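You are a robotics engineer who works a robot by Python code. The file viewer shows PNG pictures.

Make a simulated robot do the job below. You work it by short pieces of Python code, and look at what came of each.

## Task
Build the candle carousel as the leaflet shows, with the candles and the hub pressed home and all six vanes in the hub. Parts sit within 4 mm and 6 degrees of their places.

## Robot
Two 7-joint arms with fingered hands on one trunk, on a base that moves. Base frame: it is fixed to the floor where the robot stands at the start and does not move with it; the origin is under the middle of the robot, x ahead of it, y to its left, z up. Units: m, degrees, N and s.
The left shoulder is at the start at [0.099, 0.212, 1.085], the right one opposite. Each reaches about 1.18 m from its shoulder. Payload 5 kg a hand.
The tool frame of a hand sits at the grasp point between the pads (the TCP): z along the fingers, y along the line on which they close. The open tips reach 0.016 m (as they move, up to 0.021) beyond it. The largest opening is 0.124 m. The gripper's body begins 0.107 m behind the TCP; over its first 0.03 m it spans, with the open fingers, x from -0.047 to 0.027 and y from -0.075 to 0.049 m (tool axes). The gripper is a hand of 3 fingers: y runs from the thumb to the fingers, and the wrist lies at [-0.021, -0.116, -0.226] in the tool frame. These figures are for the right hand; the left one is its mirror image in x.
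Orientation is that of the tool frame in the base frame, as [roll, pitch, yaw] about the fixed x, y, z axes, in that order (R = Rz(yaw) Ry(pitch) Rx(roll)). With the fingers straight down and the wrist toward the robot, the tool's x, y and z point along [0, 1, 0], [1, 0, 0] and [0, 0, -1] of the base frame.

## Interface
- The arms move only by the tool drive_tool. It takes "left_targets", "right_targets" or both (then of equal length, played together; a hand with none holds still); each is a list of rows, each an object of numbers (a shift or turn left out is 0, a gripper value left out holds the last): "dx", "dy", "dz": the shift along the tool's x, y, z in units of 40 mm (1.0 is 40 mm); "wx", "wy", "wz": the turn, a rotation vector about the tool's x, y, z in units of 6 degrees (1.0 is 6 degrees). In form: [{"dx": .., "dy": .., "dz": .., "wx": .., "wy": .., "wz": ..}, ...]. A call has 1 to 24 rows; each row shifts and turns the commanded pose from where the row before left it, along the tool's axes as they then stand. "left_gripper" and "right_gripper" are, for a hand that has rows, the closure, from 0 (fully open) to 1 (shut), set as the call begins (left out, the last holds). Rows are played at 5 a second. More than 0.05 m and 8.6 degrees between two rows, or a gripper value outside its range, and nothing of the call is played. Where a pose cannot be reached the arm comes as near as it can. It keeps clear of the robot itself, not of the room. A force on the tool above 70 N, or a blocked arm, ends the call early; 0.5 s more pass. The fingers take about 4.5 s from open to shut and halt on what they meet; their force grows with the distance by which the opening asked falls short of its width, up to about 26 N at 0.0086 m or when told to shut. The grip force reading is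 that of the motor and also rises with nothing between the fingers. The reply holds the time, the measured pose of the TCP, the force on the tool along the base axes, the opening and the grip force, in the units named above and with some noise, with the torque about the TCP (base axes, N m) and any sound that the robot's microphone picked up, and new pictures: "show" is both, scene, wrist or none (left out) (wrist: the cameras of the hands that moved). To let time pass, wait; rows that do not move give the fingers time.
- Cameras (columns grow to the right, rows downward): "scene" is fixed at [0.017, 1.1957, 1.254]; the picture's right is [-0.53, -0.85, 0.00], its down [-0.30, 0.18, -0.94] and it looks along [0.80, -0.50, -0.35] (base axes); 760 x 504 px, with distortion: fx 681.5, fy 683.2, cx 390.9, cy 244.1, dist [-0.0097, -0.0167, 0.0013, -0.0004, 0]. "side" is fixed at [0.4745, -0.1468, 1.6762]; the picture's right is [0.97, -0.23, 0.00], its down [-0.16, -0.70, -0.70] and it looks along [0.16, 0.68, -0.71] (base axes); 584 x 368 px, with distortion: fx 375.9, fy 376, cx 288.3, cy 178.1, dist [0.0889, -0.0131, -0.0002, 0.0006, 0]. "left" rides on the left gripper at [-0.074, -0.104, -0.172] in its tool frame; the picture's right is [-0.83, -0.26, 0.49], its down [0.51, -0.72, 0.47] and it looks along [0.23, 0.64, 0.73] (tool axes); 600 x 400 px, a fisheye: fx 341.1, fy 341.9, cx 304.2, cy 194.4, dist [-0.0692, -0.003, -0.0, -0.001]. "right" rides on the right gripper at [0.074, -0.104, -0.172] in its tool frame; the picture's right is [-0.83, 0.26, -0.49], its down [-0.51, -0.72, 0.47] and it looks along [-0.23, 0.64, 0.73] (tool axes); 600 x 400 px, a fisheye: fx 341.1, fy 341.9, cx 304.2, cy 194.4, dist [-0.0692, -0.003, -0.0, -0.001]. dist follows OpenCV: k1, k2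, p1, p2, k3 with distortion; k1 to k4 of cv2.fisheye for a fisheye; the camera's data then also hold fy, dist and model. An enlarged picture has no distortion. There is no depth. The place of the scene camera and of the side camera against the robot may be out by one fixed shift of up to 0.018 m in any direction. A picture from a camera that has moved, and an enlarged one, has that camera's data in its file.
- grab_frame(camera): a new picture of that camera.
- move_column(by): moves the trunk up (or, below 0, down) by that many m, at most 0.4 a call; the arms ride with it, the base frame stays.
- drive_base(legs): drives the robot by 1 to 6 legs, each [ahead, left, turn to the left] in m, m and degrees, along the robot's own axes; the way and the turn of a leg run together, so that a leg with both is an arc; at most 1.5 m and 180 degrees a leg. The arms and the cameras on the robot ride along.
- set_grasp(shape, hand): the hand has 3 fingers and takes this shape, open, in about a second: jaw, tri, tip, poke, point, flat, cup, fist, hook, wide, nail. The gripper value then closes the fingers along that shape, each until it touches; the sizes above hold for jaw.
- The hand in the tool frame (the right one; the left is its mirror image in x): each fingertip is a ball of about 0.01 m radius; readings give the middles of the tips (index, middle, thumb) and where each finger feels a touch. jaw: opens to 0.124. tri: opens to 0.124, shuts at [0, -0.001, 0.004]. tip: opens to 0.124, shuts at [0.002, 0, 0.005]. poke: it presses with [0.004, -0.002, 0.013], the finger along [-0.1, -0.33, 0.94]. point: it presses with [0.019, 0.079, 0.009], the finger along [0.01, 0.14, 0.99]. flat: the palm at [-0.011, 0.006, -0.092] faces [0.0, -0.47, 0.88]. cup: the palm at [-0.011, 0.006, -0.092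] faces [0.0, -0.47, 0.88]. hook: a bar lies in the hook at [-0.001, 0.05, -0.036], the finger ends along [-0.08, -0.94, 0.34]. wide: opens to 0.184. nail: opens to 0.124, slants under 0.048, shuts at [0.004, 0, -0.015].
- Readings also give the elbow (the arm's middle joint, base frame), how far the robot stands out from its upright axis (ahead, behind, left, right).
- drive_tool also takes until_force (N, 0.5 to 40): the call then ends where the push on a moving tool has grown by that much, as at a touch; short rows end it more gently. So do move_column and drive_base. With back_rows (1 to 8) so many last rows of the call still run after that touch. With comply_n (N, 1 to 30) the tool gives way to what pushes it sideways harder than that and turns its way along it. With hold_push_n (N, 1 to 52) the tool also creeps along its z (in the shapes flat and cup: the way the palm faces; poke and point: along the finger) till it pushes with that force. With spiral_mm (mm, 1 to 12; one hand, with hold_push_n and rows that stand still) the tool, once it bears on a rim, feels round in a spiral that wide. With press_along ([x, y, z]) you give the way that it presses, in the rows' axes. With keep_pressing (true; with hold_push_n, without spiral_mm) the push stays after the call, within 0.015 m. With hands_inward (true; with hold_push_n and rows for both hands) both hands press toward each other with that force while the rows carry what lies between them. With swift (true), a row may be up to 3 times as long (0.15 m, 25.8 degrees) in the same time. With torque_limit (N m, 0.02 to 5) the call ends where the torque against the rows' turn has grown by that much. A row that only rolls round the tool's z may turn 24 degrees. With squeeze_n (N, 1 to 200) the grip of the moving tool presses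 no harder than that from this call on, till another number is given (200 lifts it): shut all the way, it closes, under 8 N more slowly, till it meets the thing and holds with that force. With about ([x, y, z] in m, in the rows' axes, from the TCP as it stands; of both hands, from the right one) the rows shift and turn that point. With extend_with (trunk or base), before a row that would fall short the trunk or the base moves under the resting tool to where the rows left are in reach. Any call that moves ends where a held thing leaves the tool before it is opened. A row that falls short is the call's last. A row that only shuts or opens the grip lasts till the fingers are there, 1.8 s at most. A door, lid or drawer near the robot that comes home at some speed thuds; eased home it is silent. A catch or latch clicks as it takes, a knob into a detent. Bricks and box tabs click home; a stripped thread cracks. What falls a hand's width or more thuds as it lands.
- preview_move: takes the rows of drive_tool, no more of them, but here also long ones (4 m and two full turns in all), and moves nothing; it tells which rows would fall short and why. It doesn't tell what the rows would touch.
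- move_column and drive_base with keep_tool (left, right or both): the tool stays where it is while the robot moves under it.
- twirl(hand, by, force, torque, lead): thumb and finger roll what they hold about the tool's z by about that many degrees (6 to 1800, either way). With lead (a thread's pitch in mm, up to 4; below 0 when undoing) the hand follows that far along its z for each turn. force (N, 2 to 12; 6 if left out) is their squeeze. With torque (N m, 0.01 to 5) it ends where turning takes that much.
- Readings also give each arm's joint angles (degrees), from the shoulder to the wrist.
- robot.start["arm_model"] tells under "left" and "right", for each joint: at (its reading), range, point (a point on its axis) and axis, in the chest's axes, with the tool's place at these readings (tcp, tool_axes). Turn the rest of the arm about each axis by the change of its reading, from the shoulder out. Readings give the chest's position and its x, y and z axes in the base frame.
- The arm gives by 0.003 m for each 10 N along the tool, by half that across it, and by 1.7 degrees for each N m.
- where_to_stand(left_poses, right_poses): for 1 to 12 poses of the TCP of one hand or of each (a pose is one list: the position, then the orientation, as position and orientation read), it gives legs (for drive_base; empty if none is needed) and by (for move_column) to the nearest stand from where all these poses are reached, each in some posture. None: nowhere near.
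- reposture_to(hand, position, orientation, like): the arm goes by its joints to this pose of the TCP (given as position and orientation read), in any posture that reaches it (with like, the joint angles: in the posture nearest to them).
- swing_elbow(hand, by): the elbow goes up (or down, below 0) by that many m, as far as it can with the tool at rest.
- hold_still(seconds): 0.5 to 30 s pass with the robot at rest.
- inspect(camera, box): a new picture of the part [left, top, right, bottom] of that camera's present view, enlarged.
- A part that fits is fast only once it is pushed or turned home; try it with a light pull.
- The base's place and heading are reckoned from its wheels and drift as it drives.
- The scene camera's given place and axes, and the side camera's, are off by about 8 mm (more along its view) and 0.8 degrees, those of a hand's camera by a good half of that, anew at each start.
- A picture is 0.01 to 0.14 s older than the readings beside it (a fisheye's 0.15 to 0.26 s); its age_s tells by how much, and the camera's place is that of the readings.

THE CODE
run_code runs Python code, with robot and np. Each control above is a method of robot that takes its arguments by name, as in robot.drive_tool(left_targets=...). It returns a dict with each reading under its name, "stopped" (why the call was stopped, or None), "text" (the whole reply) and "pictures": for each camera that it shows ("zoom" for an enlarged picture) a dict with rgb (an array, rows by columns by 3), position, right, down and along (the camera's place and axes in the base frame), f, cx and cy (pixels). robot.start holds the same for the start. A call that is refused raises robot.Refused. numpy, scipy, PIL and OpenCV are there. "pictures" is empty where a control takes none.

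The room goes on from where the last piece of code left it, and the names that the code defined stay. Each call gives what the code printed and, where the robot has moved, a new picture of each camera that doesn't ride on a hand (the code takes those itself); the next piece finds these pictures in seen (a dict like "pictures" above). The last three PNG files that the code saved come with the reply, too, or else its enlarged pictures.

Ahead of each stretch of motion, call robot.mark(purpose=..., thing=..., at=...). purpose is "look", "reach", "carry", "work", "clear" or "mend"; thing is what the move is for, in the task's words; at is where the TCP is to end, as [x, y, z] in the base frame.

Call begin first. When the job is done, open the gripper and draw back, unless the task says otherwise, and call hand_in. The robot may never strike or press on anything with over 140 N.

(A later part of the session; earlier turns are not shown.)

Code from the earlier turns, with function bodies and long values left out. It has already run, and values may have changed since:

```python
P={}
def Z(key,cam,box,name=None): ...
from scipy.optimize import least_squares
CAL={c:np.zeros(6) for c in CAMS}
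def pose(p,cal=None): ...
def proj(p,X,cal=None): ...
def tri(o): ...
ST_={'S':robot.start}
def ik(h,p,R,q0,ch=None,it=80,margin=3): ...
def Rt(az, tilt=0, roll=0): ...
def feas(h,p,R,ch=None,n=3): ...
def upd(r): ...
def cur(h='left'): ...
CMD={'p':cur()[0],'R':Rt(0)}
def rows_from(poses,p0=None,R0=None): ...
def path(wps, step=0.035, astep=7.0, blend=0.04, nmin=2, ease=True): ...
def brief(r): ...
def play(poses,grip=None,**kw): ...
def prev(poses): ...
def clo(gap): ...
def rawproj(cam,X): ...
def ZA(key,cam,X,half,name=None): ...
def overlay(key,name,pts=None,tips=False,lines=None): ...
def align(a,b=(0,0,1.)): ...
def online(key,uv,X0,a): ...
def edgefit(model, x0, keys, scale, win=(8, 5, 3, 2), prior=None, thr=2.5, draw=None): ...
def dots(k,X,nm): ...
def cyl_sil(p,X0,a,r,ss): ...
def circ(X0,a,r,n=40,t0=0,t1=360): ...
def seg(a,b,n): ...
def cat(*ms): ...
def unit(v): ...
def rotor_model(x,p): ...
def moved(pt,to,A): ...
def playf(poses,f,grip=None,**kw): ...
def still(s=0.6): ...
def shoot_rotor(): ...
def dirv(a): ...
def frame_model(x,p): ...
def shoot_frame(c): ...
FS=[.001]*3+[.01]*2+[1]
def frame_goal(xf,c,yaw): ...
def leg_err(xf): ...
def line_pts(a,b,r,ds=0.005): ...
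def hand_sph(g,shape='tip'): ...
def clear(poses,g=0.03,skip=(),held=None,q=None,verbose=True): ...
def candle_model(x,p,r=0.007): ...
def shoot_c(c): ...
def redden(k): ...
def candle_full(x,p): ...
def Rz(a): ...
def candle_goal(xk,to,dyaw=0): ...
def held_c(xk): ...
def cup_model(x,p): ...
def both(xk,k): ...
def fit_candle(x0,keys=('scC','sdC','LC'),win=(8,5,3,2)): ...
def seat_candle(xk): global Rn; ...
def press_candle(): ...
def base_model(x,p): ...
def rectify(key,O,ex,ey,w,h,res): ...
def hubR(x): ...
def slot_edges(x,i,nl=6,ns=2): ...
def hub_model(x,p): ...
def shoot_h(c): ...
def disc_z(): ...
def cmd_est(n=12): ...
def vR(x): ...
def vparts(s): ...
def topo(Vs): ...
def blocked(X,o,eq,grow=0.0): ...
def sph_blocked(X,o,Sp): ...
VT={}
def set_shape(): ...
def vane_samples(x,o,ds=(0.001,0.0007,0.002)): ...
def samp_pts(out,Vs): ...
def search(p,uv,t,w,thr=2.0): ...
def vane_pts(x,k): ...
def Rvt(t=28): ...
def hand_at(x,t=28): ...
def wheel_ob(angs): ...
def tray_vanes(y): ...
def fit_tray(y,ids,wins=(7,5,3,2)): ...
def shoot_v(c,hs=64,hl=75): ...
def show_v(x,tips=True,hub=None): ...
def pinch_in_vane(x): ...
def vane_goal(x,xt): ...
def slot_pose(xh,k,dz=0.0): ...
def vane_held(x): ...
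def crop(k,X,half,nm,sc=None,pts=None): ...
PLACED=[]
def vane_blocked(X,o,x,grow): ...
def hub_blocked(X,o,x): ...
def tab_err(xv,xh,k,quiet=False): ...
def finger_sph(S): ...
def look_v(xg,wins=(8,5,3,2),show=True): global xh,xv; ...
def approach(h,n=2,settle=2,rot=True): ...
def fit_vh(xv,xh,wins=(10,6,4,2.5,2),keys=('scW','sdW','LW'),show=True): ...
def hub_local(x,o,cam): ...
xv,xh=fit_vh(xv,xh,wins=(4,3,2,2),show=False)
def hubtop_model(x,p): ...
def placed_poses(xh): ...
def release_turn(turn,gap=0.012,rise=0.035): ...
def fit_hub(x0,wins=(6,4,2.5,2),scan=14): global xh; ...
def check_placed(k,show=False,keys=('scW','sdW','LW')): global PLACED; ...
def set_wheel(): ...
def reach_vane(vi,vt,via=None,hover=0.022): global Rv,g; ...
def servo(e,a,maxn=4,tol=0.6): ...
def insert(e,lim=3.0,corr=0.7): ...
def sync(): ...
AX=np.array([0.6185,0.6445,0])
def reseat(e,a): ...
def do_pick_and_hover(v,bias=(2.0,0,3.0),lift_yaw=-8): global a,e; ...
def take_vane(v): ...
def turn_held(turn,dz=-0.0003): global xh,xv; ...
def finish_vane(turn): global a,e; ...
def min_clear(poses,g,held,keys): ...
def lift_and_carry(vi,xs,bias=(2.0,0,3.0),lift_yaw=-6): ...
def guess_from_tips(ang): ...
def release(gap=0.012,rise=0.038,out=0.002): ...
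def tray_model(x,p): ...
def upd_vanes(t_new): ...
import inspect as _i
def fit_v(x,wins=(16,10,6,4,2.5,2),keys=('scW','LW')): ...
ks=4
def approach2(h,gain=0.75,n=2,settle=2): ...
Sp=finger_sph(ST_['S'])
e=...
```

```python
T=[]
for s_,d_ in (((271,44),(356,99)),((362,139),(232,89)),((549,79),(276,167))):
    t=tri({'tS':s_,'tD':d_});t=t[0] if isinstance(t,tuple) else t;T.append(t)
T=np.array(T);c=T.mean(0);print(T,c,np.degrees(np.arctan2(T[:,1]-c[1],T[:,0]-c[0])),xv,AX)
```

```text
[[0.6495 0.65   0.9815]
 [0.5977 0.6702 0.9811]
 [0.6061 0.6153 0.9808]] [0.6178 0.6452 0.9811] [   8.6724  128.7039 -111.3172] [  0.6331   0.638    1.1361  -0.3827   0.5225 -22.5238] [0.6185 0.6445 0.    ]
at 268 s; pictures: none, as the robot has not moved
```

```python
xh[5]=-263.5;xh[:2]=[0.6168,0.6449]
AXs=AX.copy();AX=np.array([0.6175-0.0006,0.6449-0.0008,0])
HUBW=4;HUBS=2
sync();e,a=turn_held(14);AX=AXs
ZA('tS','scene',np.r_[AX[:2],0.945],60,'b.png');ZA('tD','side',np.r_[AX[:2],0.94],45,'c.png')
```

```text
sync mm [-0.4  0.1 -0.8] meas-est [1.8 0.  1.6]
t 269.8 stop None | p [0.6437 0.6418 1.1532] err mm [1.2 0.9 0.5] deg [-0.1   0.31 -0.13] | F [0.5, 0.1, 0.1] M [-0.04, 0.03, 0.0] gap 0.0009 grip 9.9
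    {'left_touch': [[-0.0019, 0.0017, 0.0042], None, [-0.0022, -0.0008, 0.0038]], "left joints allow a turn about the tool's z of": [190.0, -70.0]}
scv:32/0.49 sch:24/0.56 siv:85/0.26 sih:41/0.28 lev:97/0.40 leh:16/0.12 [ 0.7  0.9  0.5 -2. ]
tab foot (radial,lateral,up) mm [  0.77  -0.08 -14.81] roll,pitch,yaw [-0.7  0.1  0.5] | hub [0.6178 0.6458] -249.5
at 270 s; pictures: scene, side, a.png, b.png, c.png
```

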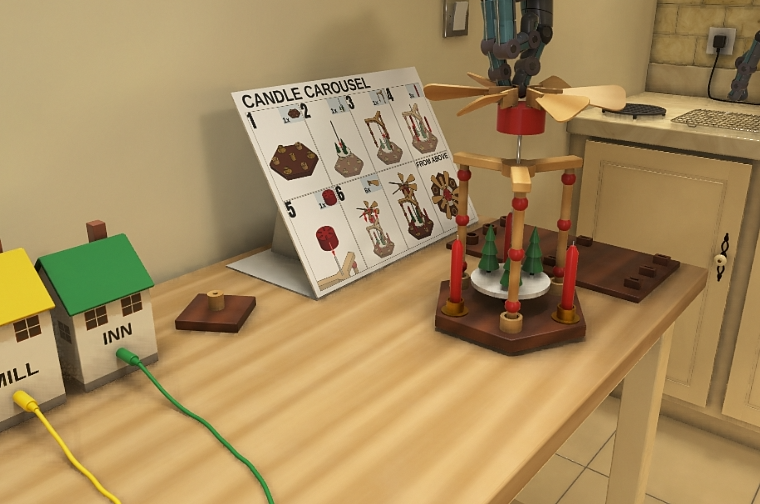

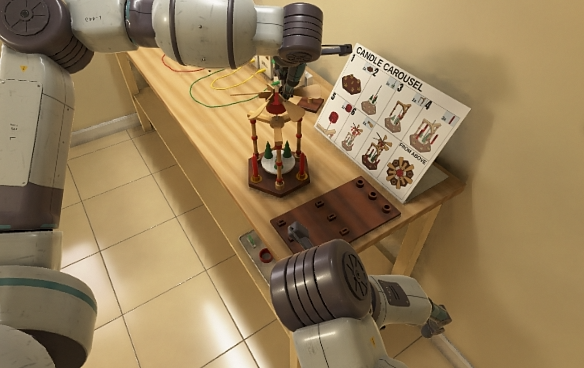

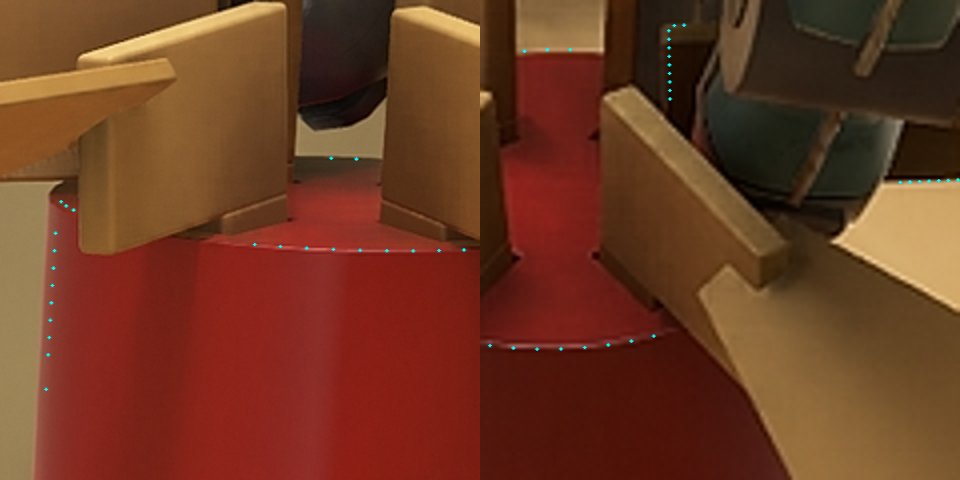

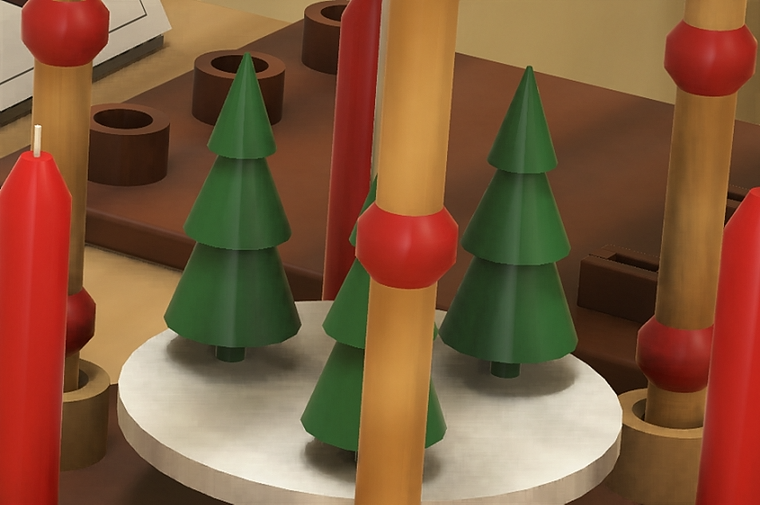

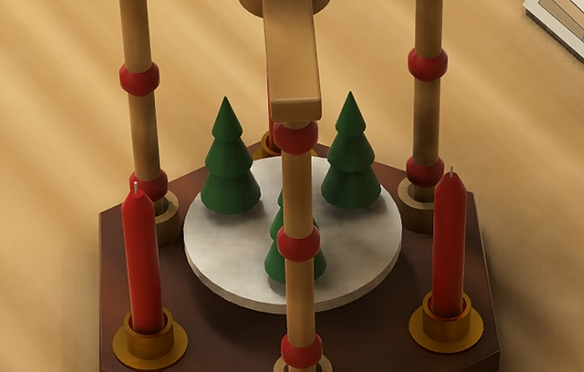

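```python
release(gap=0.009,rise=0.04,out=0.002)
PLACED.append(ks);HUBW=20;HUBS=30
fit_hub(xh,scan=8)
```

```text
t 271.3 stop None | p [0.6437 0.6415 1.1532] err mm [1.2 0.6 0.8] deg [-0.1   0.31 -0.13] | F [0.0, 0.3, -0.3] M [0.02, 0.01, 0.02] gap 0.0089 grip 0.2
    {"left joints allow a turn about the tool's z of": [190.0, -70.0]}
[[-0.0032, 0.0138, 0.0044], [0.0136, -0.0045, -0.0611], [0.0, -0.0143, 0.0031]]
recentre 0
t 273.0 stop None | p [0.6445 0.6381 1.1939] err mm [ 0.  -2.5  1.2] deg [-0.2   0.31 -0.12] | F [0.1, 0.5, -0.2] M [0.01, 0.01, 0.03] gap 0.009 grip 0.0
    {"left joints allow a turn about the tool's z of": [180.0, -50.0]}
[(-256.1, 87), (-252.0, 98), (-248.2, 96)]
hub [   0.617     0.6456    1.1341   -0.0043   -0.0078 -252.035 ]
at 273 s; pictures: scene, side, a.png, b.png, c.png
```

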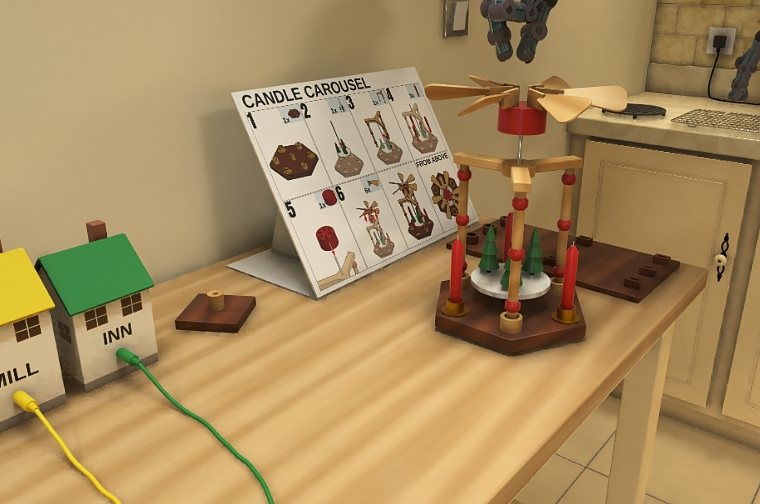

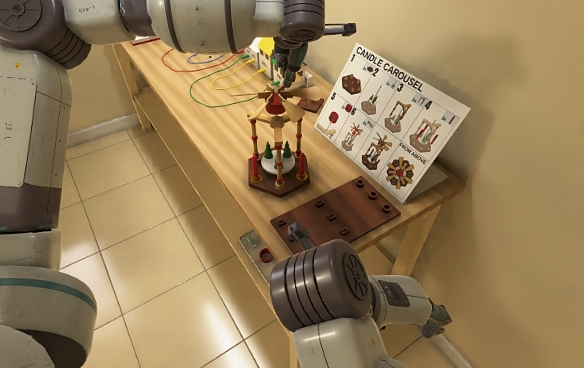

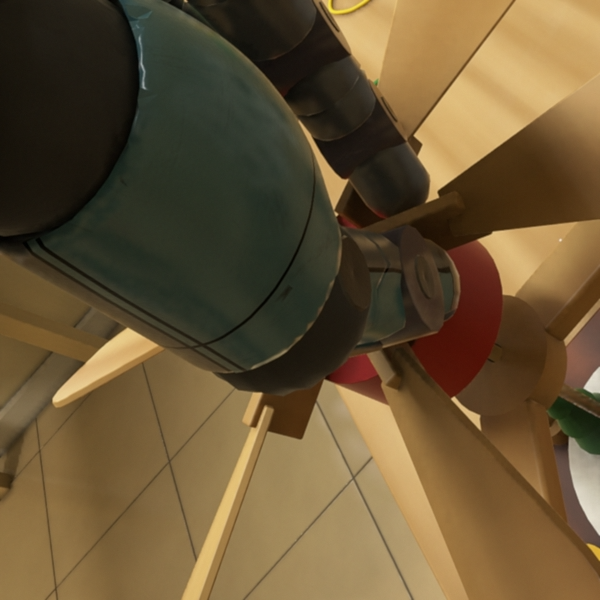

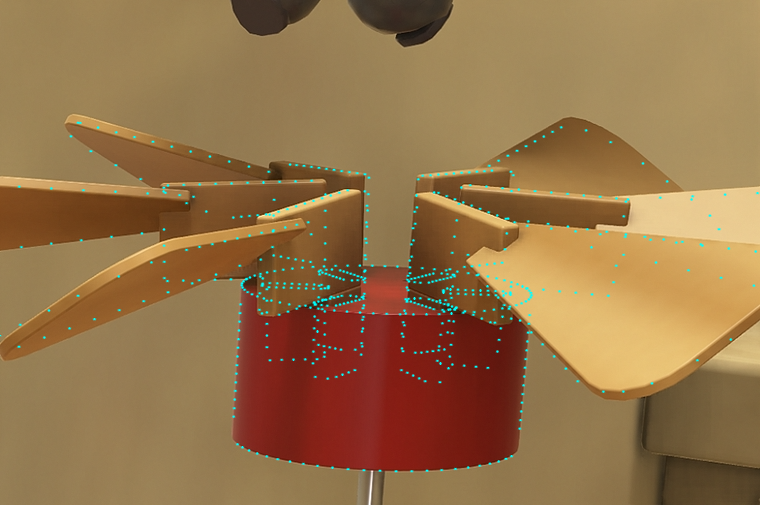

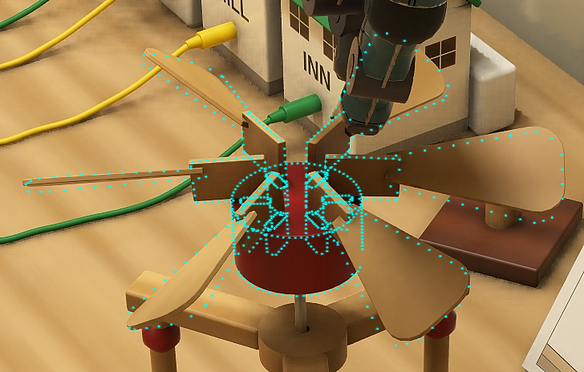

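```python
ZA('scW','scene',np.r_[xh[:2],1.145],112,'b.png');ZA('sdW','side',np.r_[xh[:2],1.145],49,'c.png');ZA('LW','left',np.r_[xh[:2],1.145],175,'a.png')
HUBW=2.5;HUBS=1.0
FV={}
for k in PLACED: FV[k]=check_placed(k)
```

```text
scv:129/0.35 sch:64/0.25 siv:86/0.28 sih:41/0.26 lev:132/0.28 leh:33/0.24 [ 0.3  0.3  0.1 -0.9]
vane -1 tab foot (radial,lateral,up) mm [ -0.41   0.19 -13.76] roll,pitch,yaw [1.5 3.5 1.1] | hub [0.617  0.6458] -252.0
   total deg 4.0
scv:177/0.51 sch:64/0.24 siv:115/0.53 sih:40/0.25 lev:8/1.39 leh:33/0.21 [ 0.3  0.3  0.1 -0.9]
vane 0 tab foot (radial,lateral,up) mm [ -0.95   0.84 -13.72] roll,pitch,yaw [ 2.9  4.3 -0.1] | hub [0.6171 0.6459] -252.1
   total deg 5.2
scv:167/0.50 sch:64/0.24 siv:154/0.33 sih:40/0.26 lev:0/0.00 leh:33/0.23 [ 0.2  0.3  0.1 -0.9]
vane 1 tab foot (radial,lateral,up) mm [ -0.07   0.38 -14.07] roll,pitch,yaw [2.9 3.  1.5] | hub [0.617  0.6459] -252.1
   total deg 4.5
scv:101/0.52 sch:62/0.24 siv:160/0.72 sih:37/0.25 lev:113/0.50 leh:33/0.23 [ 0.4  0.6  0.1 -1.2]
vane 2 tab foot (radial,lateral,up) mm [  0.05   1.31 -14.62] roll,pitch,yaw [6.  2.5 0.8] | hub [0.6172 0.6457] -252.0
   total deg 6.6
scv:69/0.48 sch:63/0.25 siv:152/0.24 sih:50/0.24 lev:116/0.32 leh:34/0.24 [ 0.3  0.6 -0.  -1.2]
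vane 3 tab foot (radial,lateral,up) mm [ -0.47   0.64 -14.35] roll,pitch,yaw [0.4 2.9 1. ] | hub [0.6172 0.6457] -251.9
   total deg 3.1
scv:75/0.70 sch:62/0.24 siv:147/0.23 sih:41/0.22 lev:128/0.46 leh:33/0.23 [ 0.3  0.4  0.  -0.9]
vane 4 tab foot (radial,lateral,up) mm [ -0.08  -0.27 -13.74] roll,pitch,yaw [-1.6  2.9  1.4] | hub [0.6171 0.6458] -252.0
   total deg 3.6
at 273 s; pictures: b.png, c.png, a.png
```

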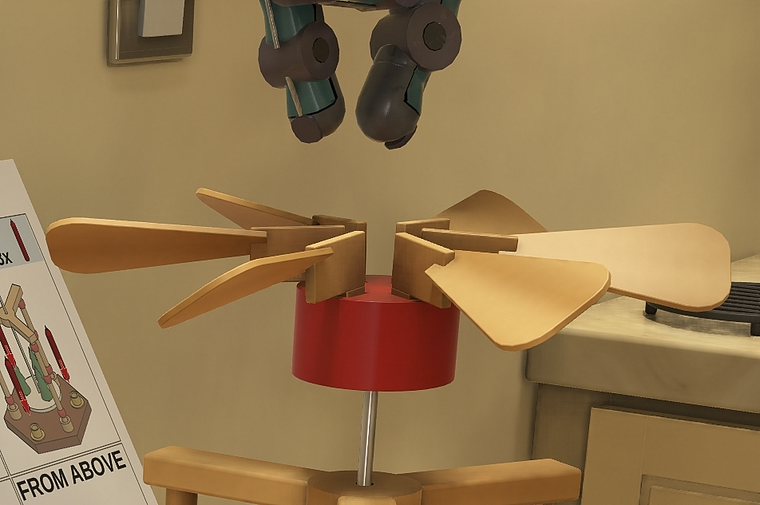

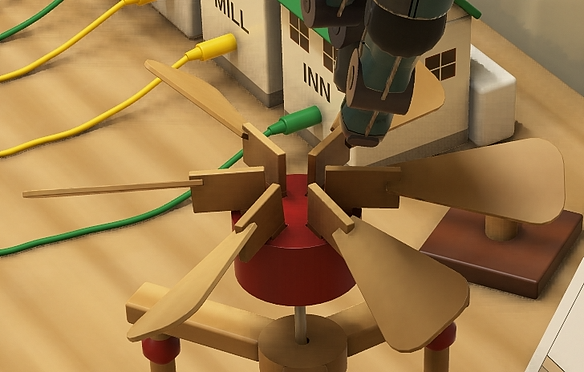

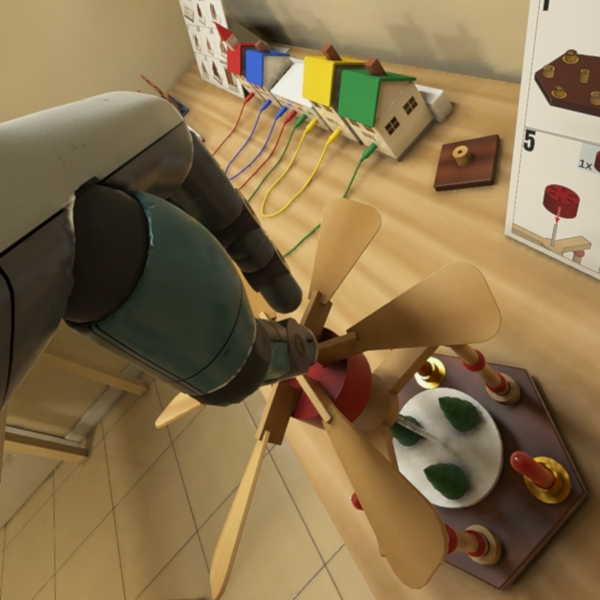

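```python
import io,contextlib
def careful(k,show=False):
    global PLACED
    c=slot_pose(xh,k,0.008)[:3]+dirv(xh[5]+60*k)*0.028
    ZA('scW','scene',c,70);ZA('sdW','side',c,49);ZA('LW','left',c+dirv(xh[5]+60*k)*0.01,115)
    sv=list(PLACED);PLACED=[j for j in sv if j!=k];out=[]
    try:
        for roll in(-2,1,4):
            x0=slot_pose(xh,k,0.002)+[0,0,0,roll,3.3,0];x0[:3]+=-dirv(x0[5]+90)*0.009*np.sin(np.radians(roll))+dirv(x0[5])*0.0005
            x,h=fit_vh(x0,xh,wins=(6,4,2.5,2,1.5),show=False);print('   ',k,roll,end=' ');e_,a_=tab_err(x,h,k);out.append((x,h,a_))
    finally: PLACED=sv
    return out
o=careful(2);show_v(o[2][0],tips=False)
```

```text
scv:57/0.68 sch:63/0.24 siv:113/0.28 sih:51/0.25 lev:50/0.30 leh:41/0.24 [ 0.2  0.8  0.1 -1. ]
    2 -2 tab foot (radial,lateral,up) mm [ -0.56  -4.02 -14.08] roll,pitch,yaw [-10.    4.5  -0.1] | hub [0.6171 0.6457] -251.7
scv:101/0.24 sch:62/0.25 siv:152/0.51 sih:37/0.26 lev:96/0.63 leh:34/0.23 [ 0.2  0.8  0.3 -1. ]
    2 1 tab foot (radial,lateral,up) mm [ -0.06   1.46 -13.65] roll,pitch,yaw [5.4 3.2 0.7] | hub [0.6171 0.6457] -252.0
scv:90/0.50 sch:63/0.24 siv:148/0.62 sih:45/0.22 lev:75/0.26 leh:41/0.21 [ 0.3  0.9  0.2 -1.2]
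    2 4 tab foot (radial,lateral,up) mm [  0.25   0.75 -14.67] roll,pitch,yaw [ 4.8  2.4 -0.1] | hub [0.6172 0.6456] -251.8
at 273 s; pictures: a.png, b.png, c.png
```

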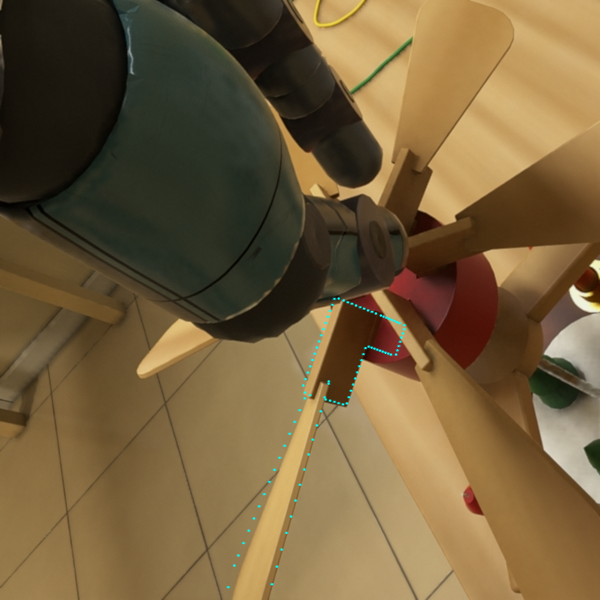

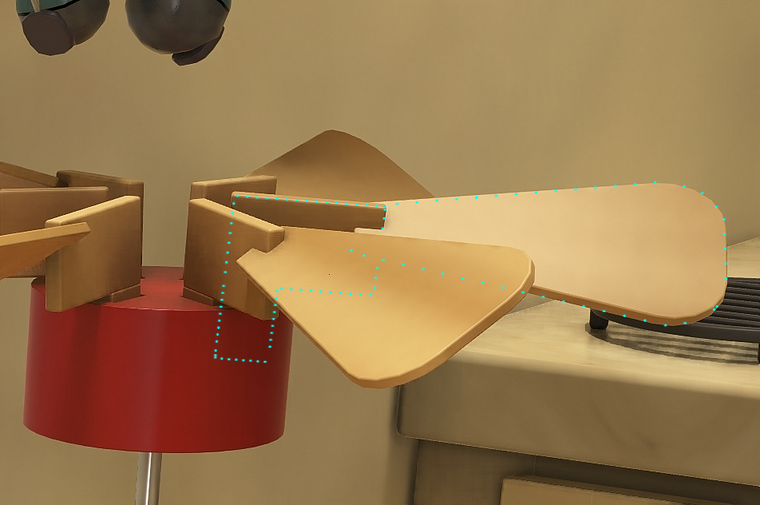

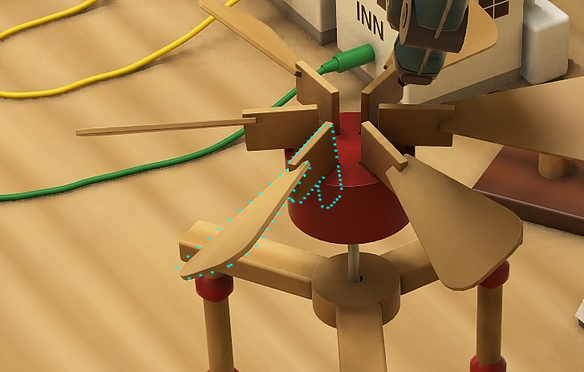

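```python
V0=[v.copy() for v in VT['V']]
th0=np.radians(27.8);B0=V0[2]-[0,0,0.01305];Bw=B0[:,1]*np.cos(th0)+B0[:,2]*np.sin(th0);Bn=np.sign(-B0[:,1]*np.sin(th0)+B0[:,2]*np.cos(th0))
def shape(s):
    th=np.radians(s[0]);w=Bw*np.where(B0[:,0]<0.03,s[4],s[1]);n=Bn*s[2]/2000
    return [V0[0],V0[1],np.c_[B0[:,0],w*np.cos(th)-n*np.sin(th),s[3]/1000+w*np.sin(th)+n*np.cos(th)]]
for k in PLACED:
    c=slot_pose(xh,k,0.008)[:3]+dirv(xh[5]+60*k)*0.04
    ZA(f'sc_{k}','scene',c,64);ZA(f'sd_{k}','side',c,49);ZA(f'L_{k}','left',c,105)
def joint(X,s,wins,blade=1.0,ks_=None):
    ks_=ks_ or PLACED;n_=len(ks_)
    y=np.r_[np.concatenate([X[k] for k in ks_]),s,np.zeros(6),0,-0.9];y0=y.copy();o_=6*n_
    def pj(p,Q,y):
        if p['cam']=='scene': return proj(p,Q)
        if p['cam']=='side': return proj(p,Q)+y[-2:]
        return proj(p,Q,{'left':CAL['left']+y[o_+5:o_+11]})
    try:
      for w in wins:
        VT['V']=shape(y[o_:o_+5]);data=[]
        for i,k in enumerate(ks_):
            x=y[6*i:6*i+6]
            for key in(f'sc_{k}',f'sd_{k}',f'L_{k}'):
                p=P[key];o=pose(p)[0];Sp=finger_sph(p['S']);ww=max(1.5,w*(0.65 if p['cam']=='side' else 1))
                sm=vane_samples(x,o);X0,T=samp_pts(sm,VT['V']);R=vR(x);Q=X0@R.T+x[:3];uv=pj(p,Q,y);tt=pj(p,Q+1e-4*T@R.T,y)-uv
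                ok,m,n=search(p,uv,tt,ww);ok&=~sph_blocked(Q,o,Sp)&~hub_blocked(Q-[0,0,.0005],o,xh)
                for j in PLACED:
                    if j!=k: ok&=~vane_blocked(Q,o,X[j],0.001)
                ok&=~((sm[:,0]==2)&(X0[:,0]>0.08)&(X0[:,0]<0.095))
                if ok.sum()>4: data.append((i,p,sm[ok],m[ok],n[ok],np.array([1,1,blade])[sm[ok,0].astype(int)]))
        c=max(0.6,w/3)
        def er(y,d):
            x=y[6*d[0]:6*d[0]+6];return ((pj(d[1],samp_pts(d[2],shape(y[o_:o_+5]))[0]@vR(x).T+x[:3],y)-d[3])*d[4]).sum(1)
        def res(y):
            r=[]
            for d in data:
                e=er(y,d);r.append(d[5]*np.sign(e)*c*np.sqrt(np.log1p((e/c)**2)))
            return np.concatenate(r+[(y-y0)/np.r_[([.003]*3+[5]*3)*n_,5,.1,.5,1,.2,[.001]*3,[.002]*3,1,1]])
        y=least_squares(res,y,x_scale=np.r_[([.001]*3+[1]*3)*n_,1,.03,.3,.5,.1,[.001]*3,[.003]*3,1,1],max_nfev=10).x
    finally: VT['V']=V0
    E=np.concatenate([er(y,d) for d in data]);print('shape',y[o_:o_+5].round(2),'n',len(E),'inl',(np.abs(E)<0.7).sum(),'med',np.median(np.abs(E)).round(2))
    out={k:y[6*i:6*i+6] for i,k in enumerate(ks_)}
    for k in ks_: print(k,end=' ');e_,a_=tab_err(out[k],xh,k)
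    return out,y[o_:o_+5]
import time;t0=time.time()
X1={k:FV[k].copy() for k in PLACED};X1[2][3]=3.5
J,s_=joint(X1,[30,1,2.0,13.05,1],(5,3,2,1.5));print(time.time()-t0)
```

```text
shape [32.04  0.96  2.38 13.18  1.  ] n 1878 inl 1635 med 0.24
-1 tab foot (radial,lateral,up) mm [ -0.06   0.84 -13.79] roll,pitch,yaw [1.4 3.1 0.2] | hub [0.617  0.6456] -252.0
0 tab foot (radial,lateral,up) mm [ -0.09   0.95 -13.85] roll,pitch,yaw [2.2 3.4 0.5] | hub [0.617  0.6456] -252.0
1 tab foot (radial,lateral,up) mm [  0.51  -0.93 -14.09] roll,pitch,yaw [0.7 3.2 1. ] | hub [0.617  0.6456] -252.0
2 tab foot (radial,lateral,up) mm [ -0.14  -0.05 -13.82] roll,pitch,yaw [3.  3.3 0.3] | hub [0.617  0.6456] -252.0
3 tab foot (radial,lateral,up) mm [ -0.7    0.08 -14.44] roll,pitch,yaw [-0.4  2.4  0.5] | hub [0.617  0.6456] -252.0
4 tab foot (radial,lateral,up) mm [ -0.62   0.23 -13.76] roll,pitch,yaw [-1.3  2.8  1.1] | hub [0.617  0.6456] -252.0
5.06732964515686
at 273 s; pictures: 1038_zoom.png, 1040_zoom.png, 1042_zoom.png
```

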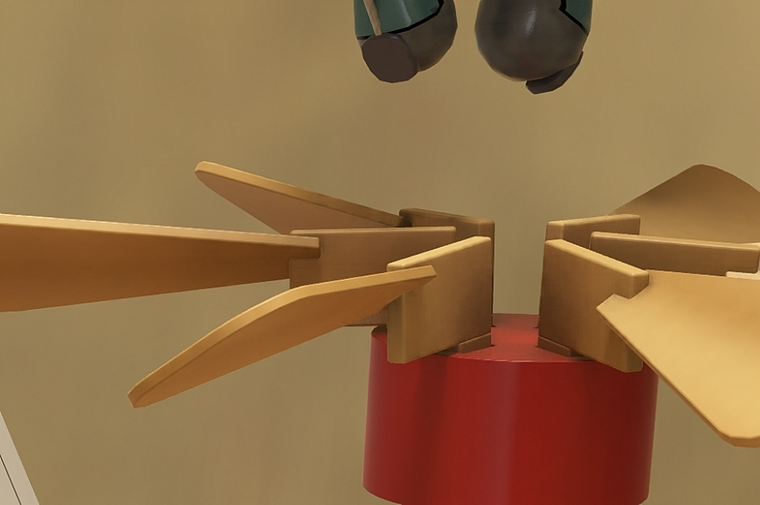

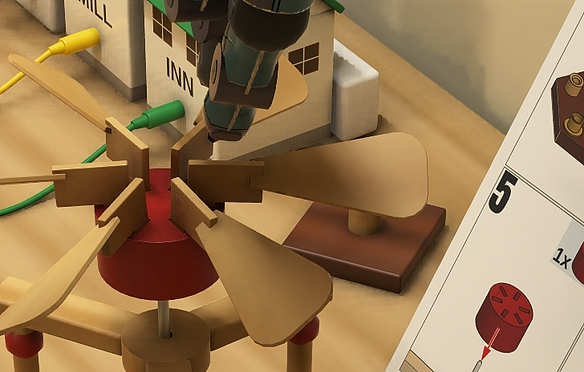

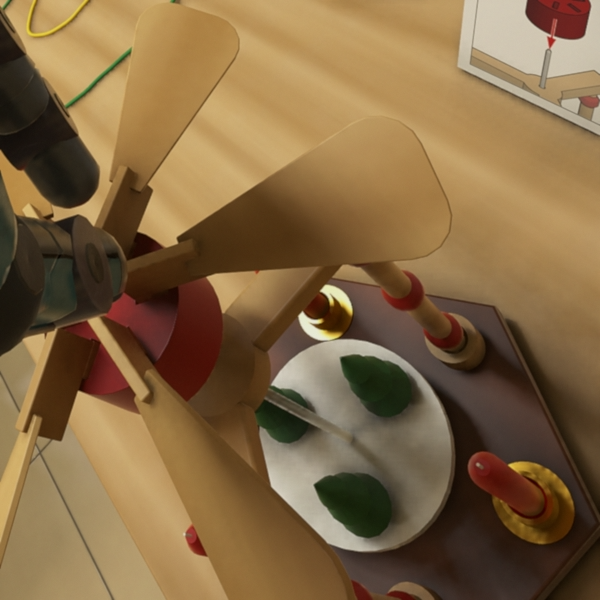

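```python
p0=CMD['p'].copy();R0=CMD['R'];pe=np.array([0.44,0.47,1.23])
ps=path([(p0+[-0.01,-0.01,0.05],R0),((0.54,0.55,1.25),Rt(55,3)),(pe,Rt(35,0))],step=0.03,blend=0.03);print(len(ps))
set_wheel();clear(ps,0.06)
rr=robot.preview_move(left_targets=rows_from(ps));print(rr['text'][:300])
if 'every row' in rr['text']:
    robot.mark(purpose='clear',thing='candle carousel',at=list(pe))
    r=play(ps,grip=0.0)
```

```text
13
{'hub': (54, 0, 0), 'wheel': (27, 0, 0)} q [  66.  104.   22.  125.   96. -110.   65.] elbow [0.07 0.67 1.21]
every row is in reach
left fingertips at the last pose, as now bent (base frame): [[0.453, 0.476, 1.225], [0.429, 0.479, 1.286], [0.427, 0.462, 1.227]]
t 276.0 stop None | p [0.44   0.4716 1.2293] err mm [ 0.   1.6 -0.7] deg [ 0.06 -0.44 -0.3 ] | F [-0.2, 0.4, 0.3] M [0.0, -0.01, 0.02] gap 0.1202 grip 0.1
    {"left joints allow a turn about the tool's z of": [120.0, -100.0]}
at 276 s; pictures: scene, side
```

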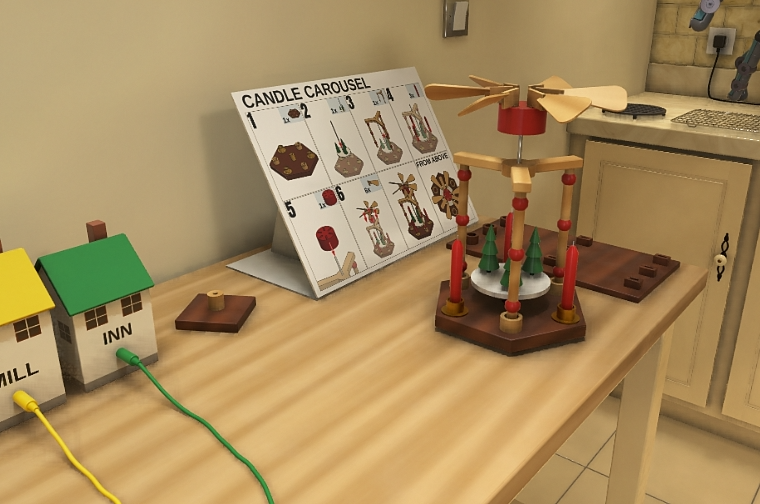

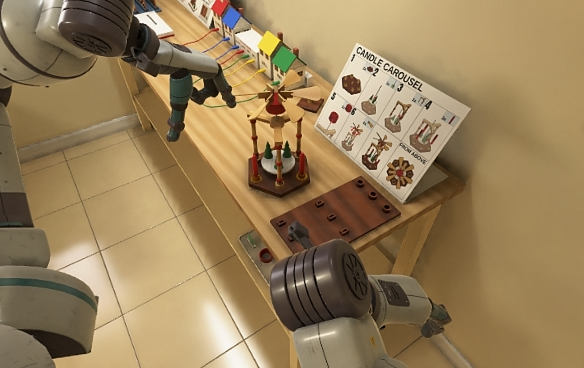

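```python
r=still(1.0)
print('disc',disc_z())
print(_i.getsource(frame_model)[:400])
xF=np.array([0.6185,0.6445,1.0652,0,0,21.]);shoot_frame(xF[:3])
xF=edgefit(frame_model,xF,['scF','sdF'],FS,win=(5,3,2));print('frame',xF)
fit_hub(xh,scan=6)
ZA('A','scene',np.r_[AX[:2],1.015],235,'a.png');ZA('B','side',np.r_[AX[:2],1.03],100,'b.png');ZA('C','scene',np.r_[AX[:2],0.93],105,'c.png')
```

```text
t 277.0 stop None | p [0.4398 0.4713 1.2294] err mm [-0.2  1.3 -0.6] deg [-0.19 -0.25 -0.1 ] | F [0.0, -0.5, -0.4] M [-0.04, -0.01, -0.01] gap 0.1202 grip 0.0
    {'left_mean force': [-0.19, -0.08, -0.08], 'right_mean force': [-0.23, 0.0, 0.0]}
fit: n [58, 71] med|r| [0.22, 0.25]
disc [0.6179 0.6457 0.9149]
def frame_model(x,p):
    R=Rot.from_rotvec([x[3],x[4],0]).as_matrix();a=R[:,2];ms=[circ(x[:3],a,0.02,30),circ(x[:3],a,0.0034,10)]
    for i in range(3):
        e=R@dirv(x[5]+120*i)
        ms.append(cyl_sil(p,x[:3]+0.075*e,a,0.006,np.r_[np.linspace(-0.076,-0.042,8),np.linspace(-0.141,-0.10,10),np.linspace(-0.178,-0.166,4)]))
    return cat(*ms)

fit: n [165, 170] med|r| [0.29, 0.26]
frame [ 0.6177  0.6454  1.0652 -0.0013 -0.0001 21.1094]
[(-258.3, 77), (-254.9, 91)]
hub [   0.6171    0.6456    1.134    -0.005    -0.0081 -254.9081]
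at 277 s; pictures: scene, side, a.png, b.png, c.png
```

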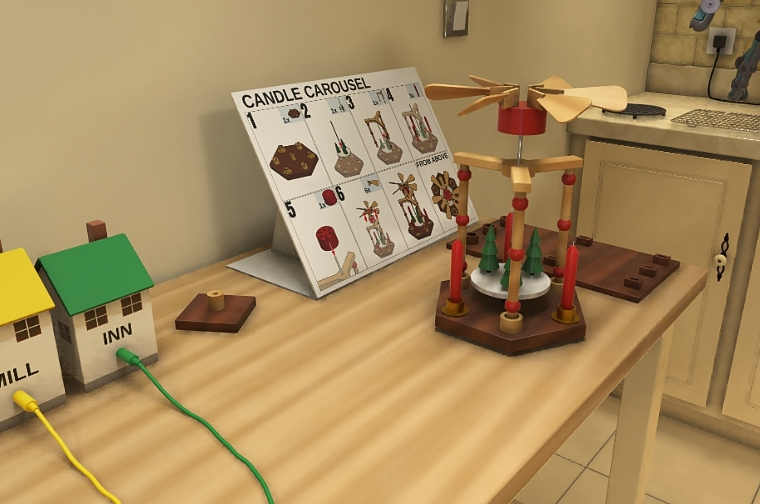

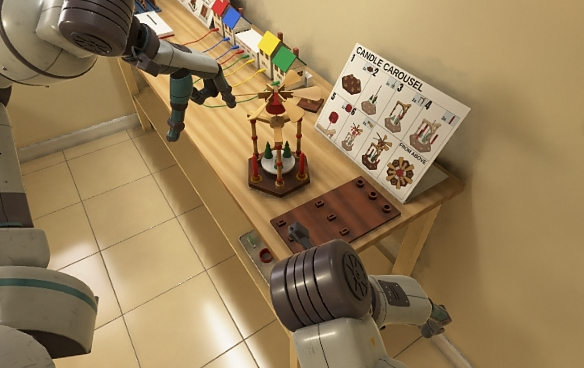

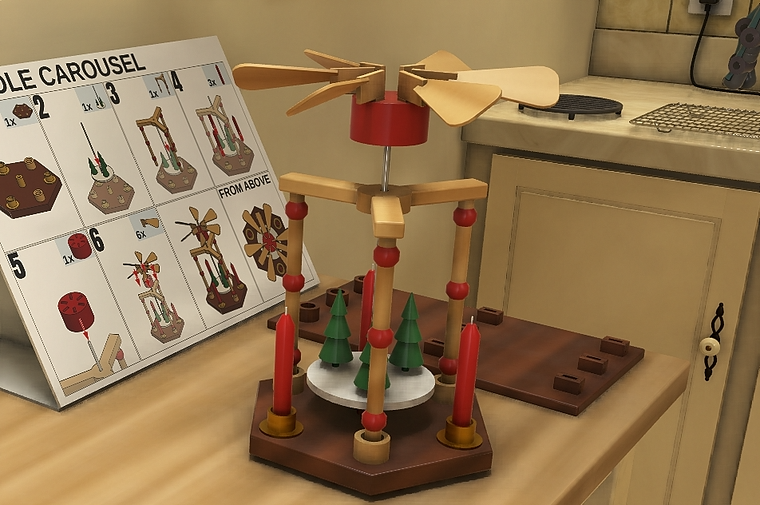

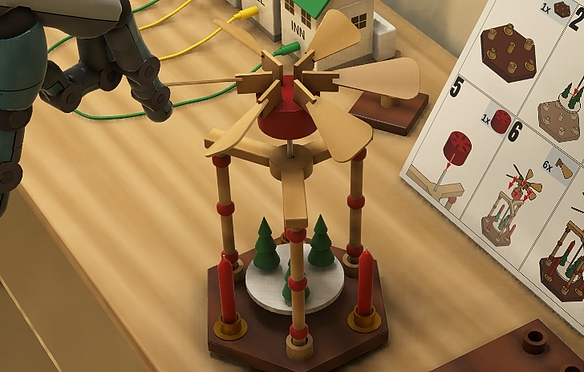

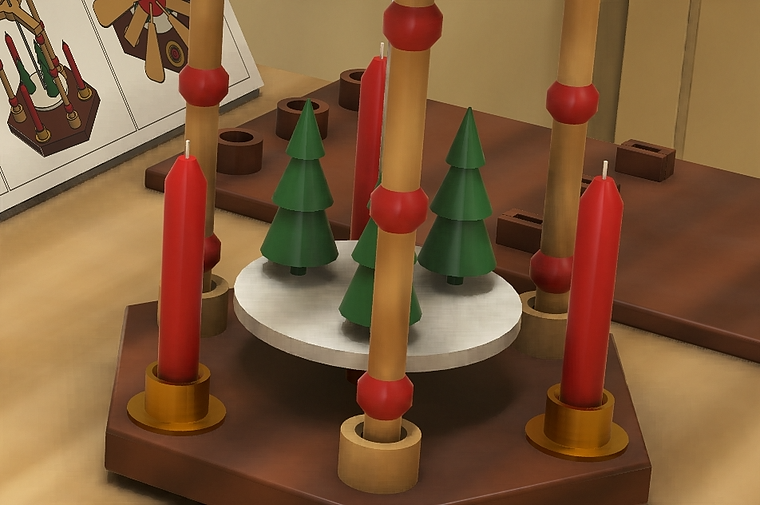

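```python
c=np.array([0.6178,0.6455,0])
for s_,d_ in (((382,43),(366,247)),((605,162),(223,252))):
    t=tri({'C':s_,'B':d_});t=t[0] if isinstance(t,tuple) else t;print(t,np.linalg.norm((t-c)[:2]),np.degrees(np.arctan2(*(t-c)[1::-1])));rad=np.linalg.norm((t-c)[:2])
print('third wick expected px',proj(P['C'],c+dirv(81)*rad+[0,0,0.9835]),'seen (188,141)')
```

```text
[0.6785 0.597  0.9835] 0.07772073255686829 -38.598658793526994
[0.5444 0.6196 0.9843] 0.07786880201614274 -160.53507973510358
third wick expected px [187.6677 139.7046] seen (188,141)
at 277 s; pictures: none, as the robot has not moved
```

Request:
hand_in()

```text
Handed in.
```

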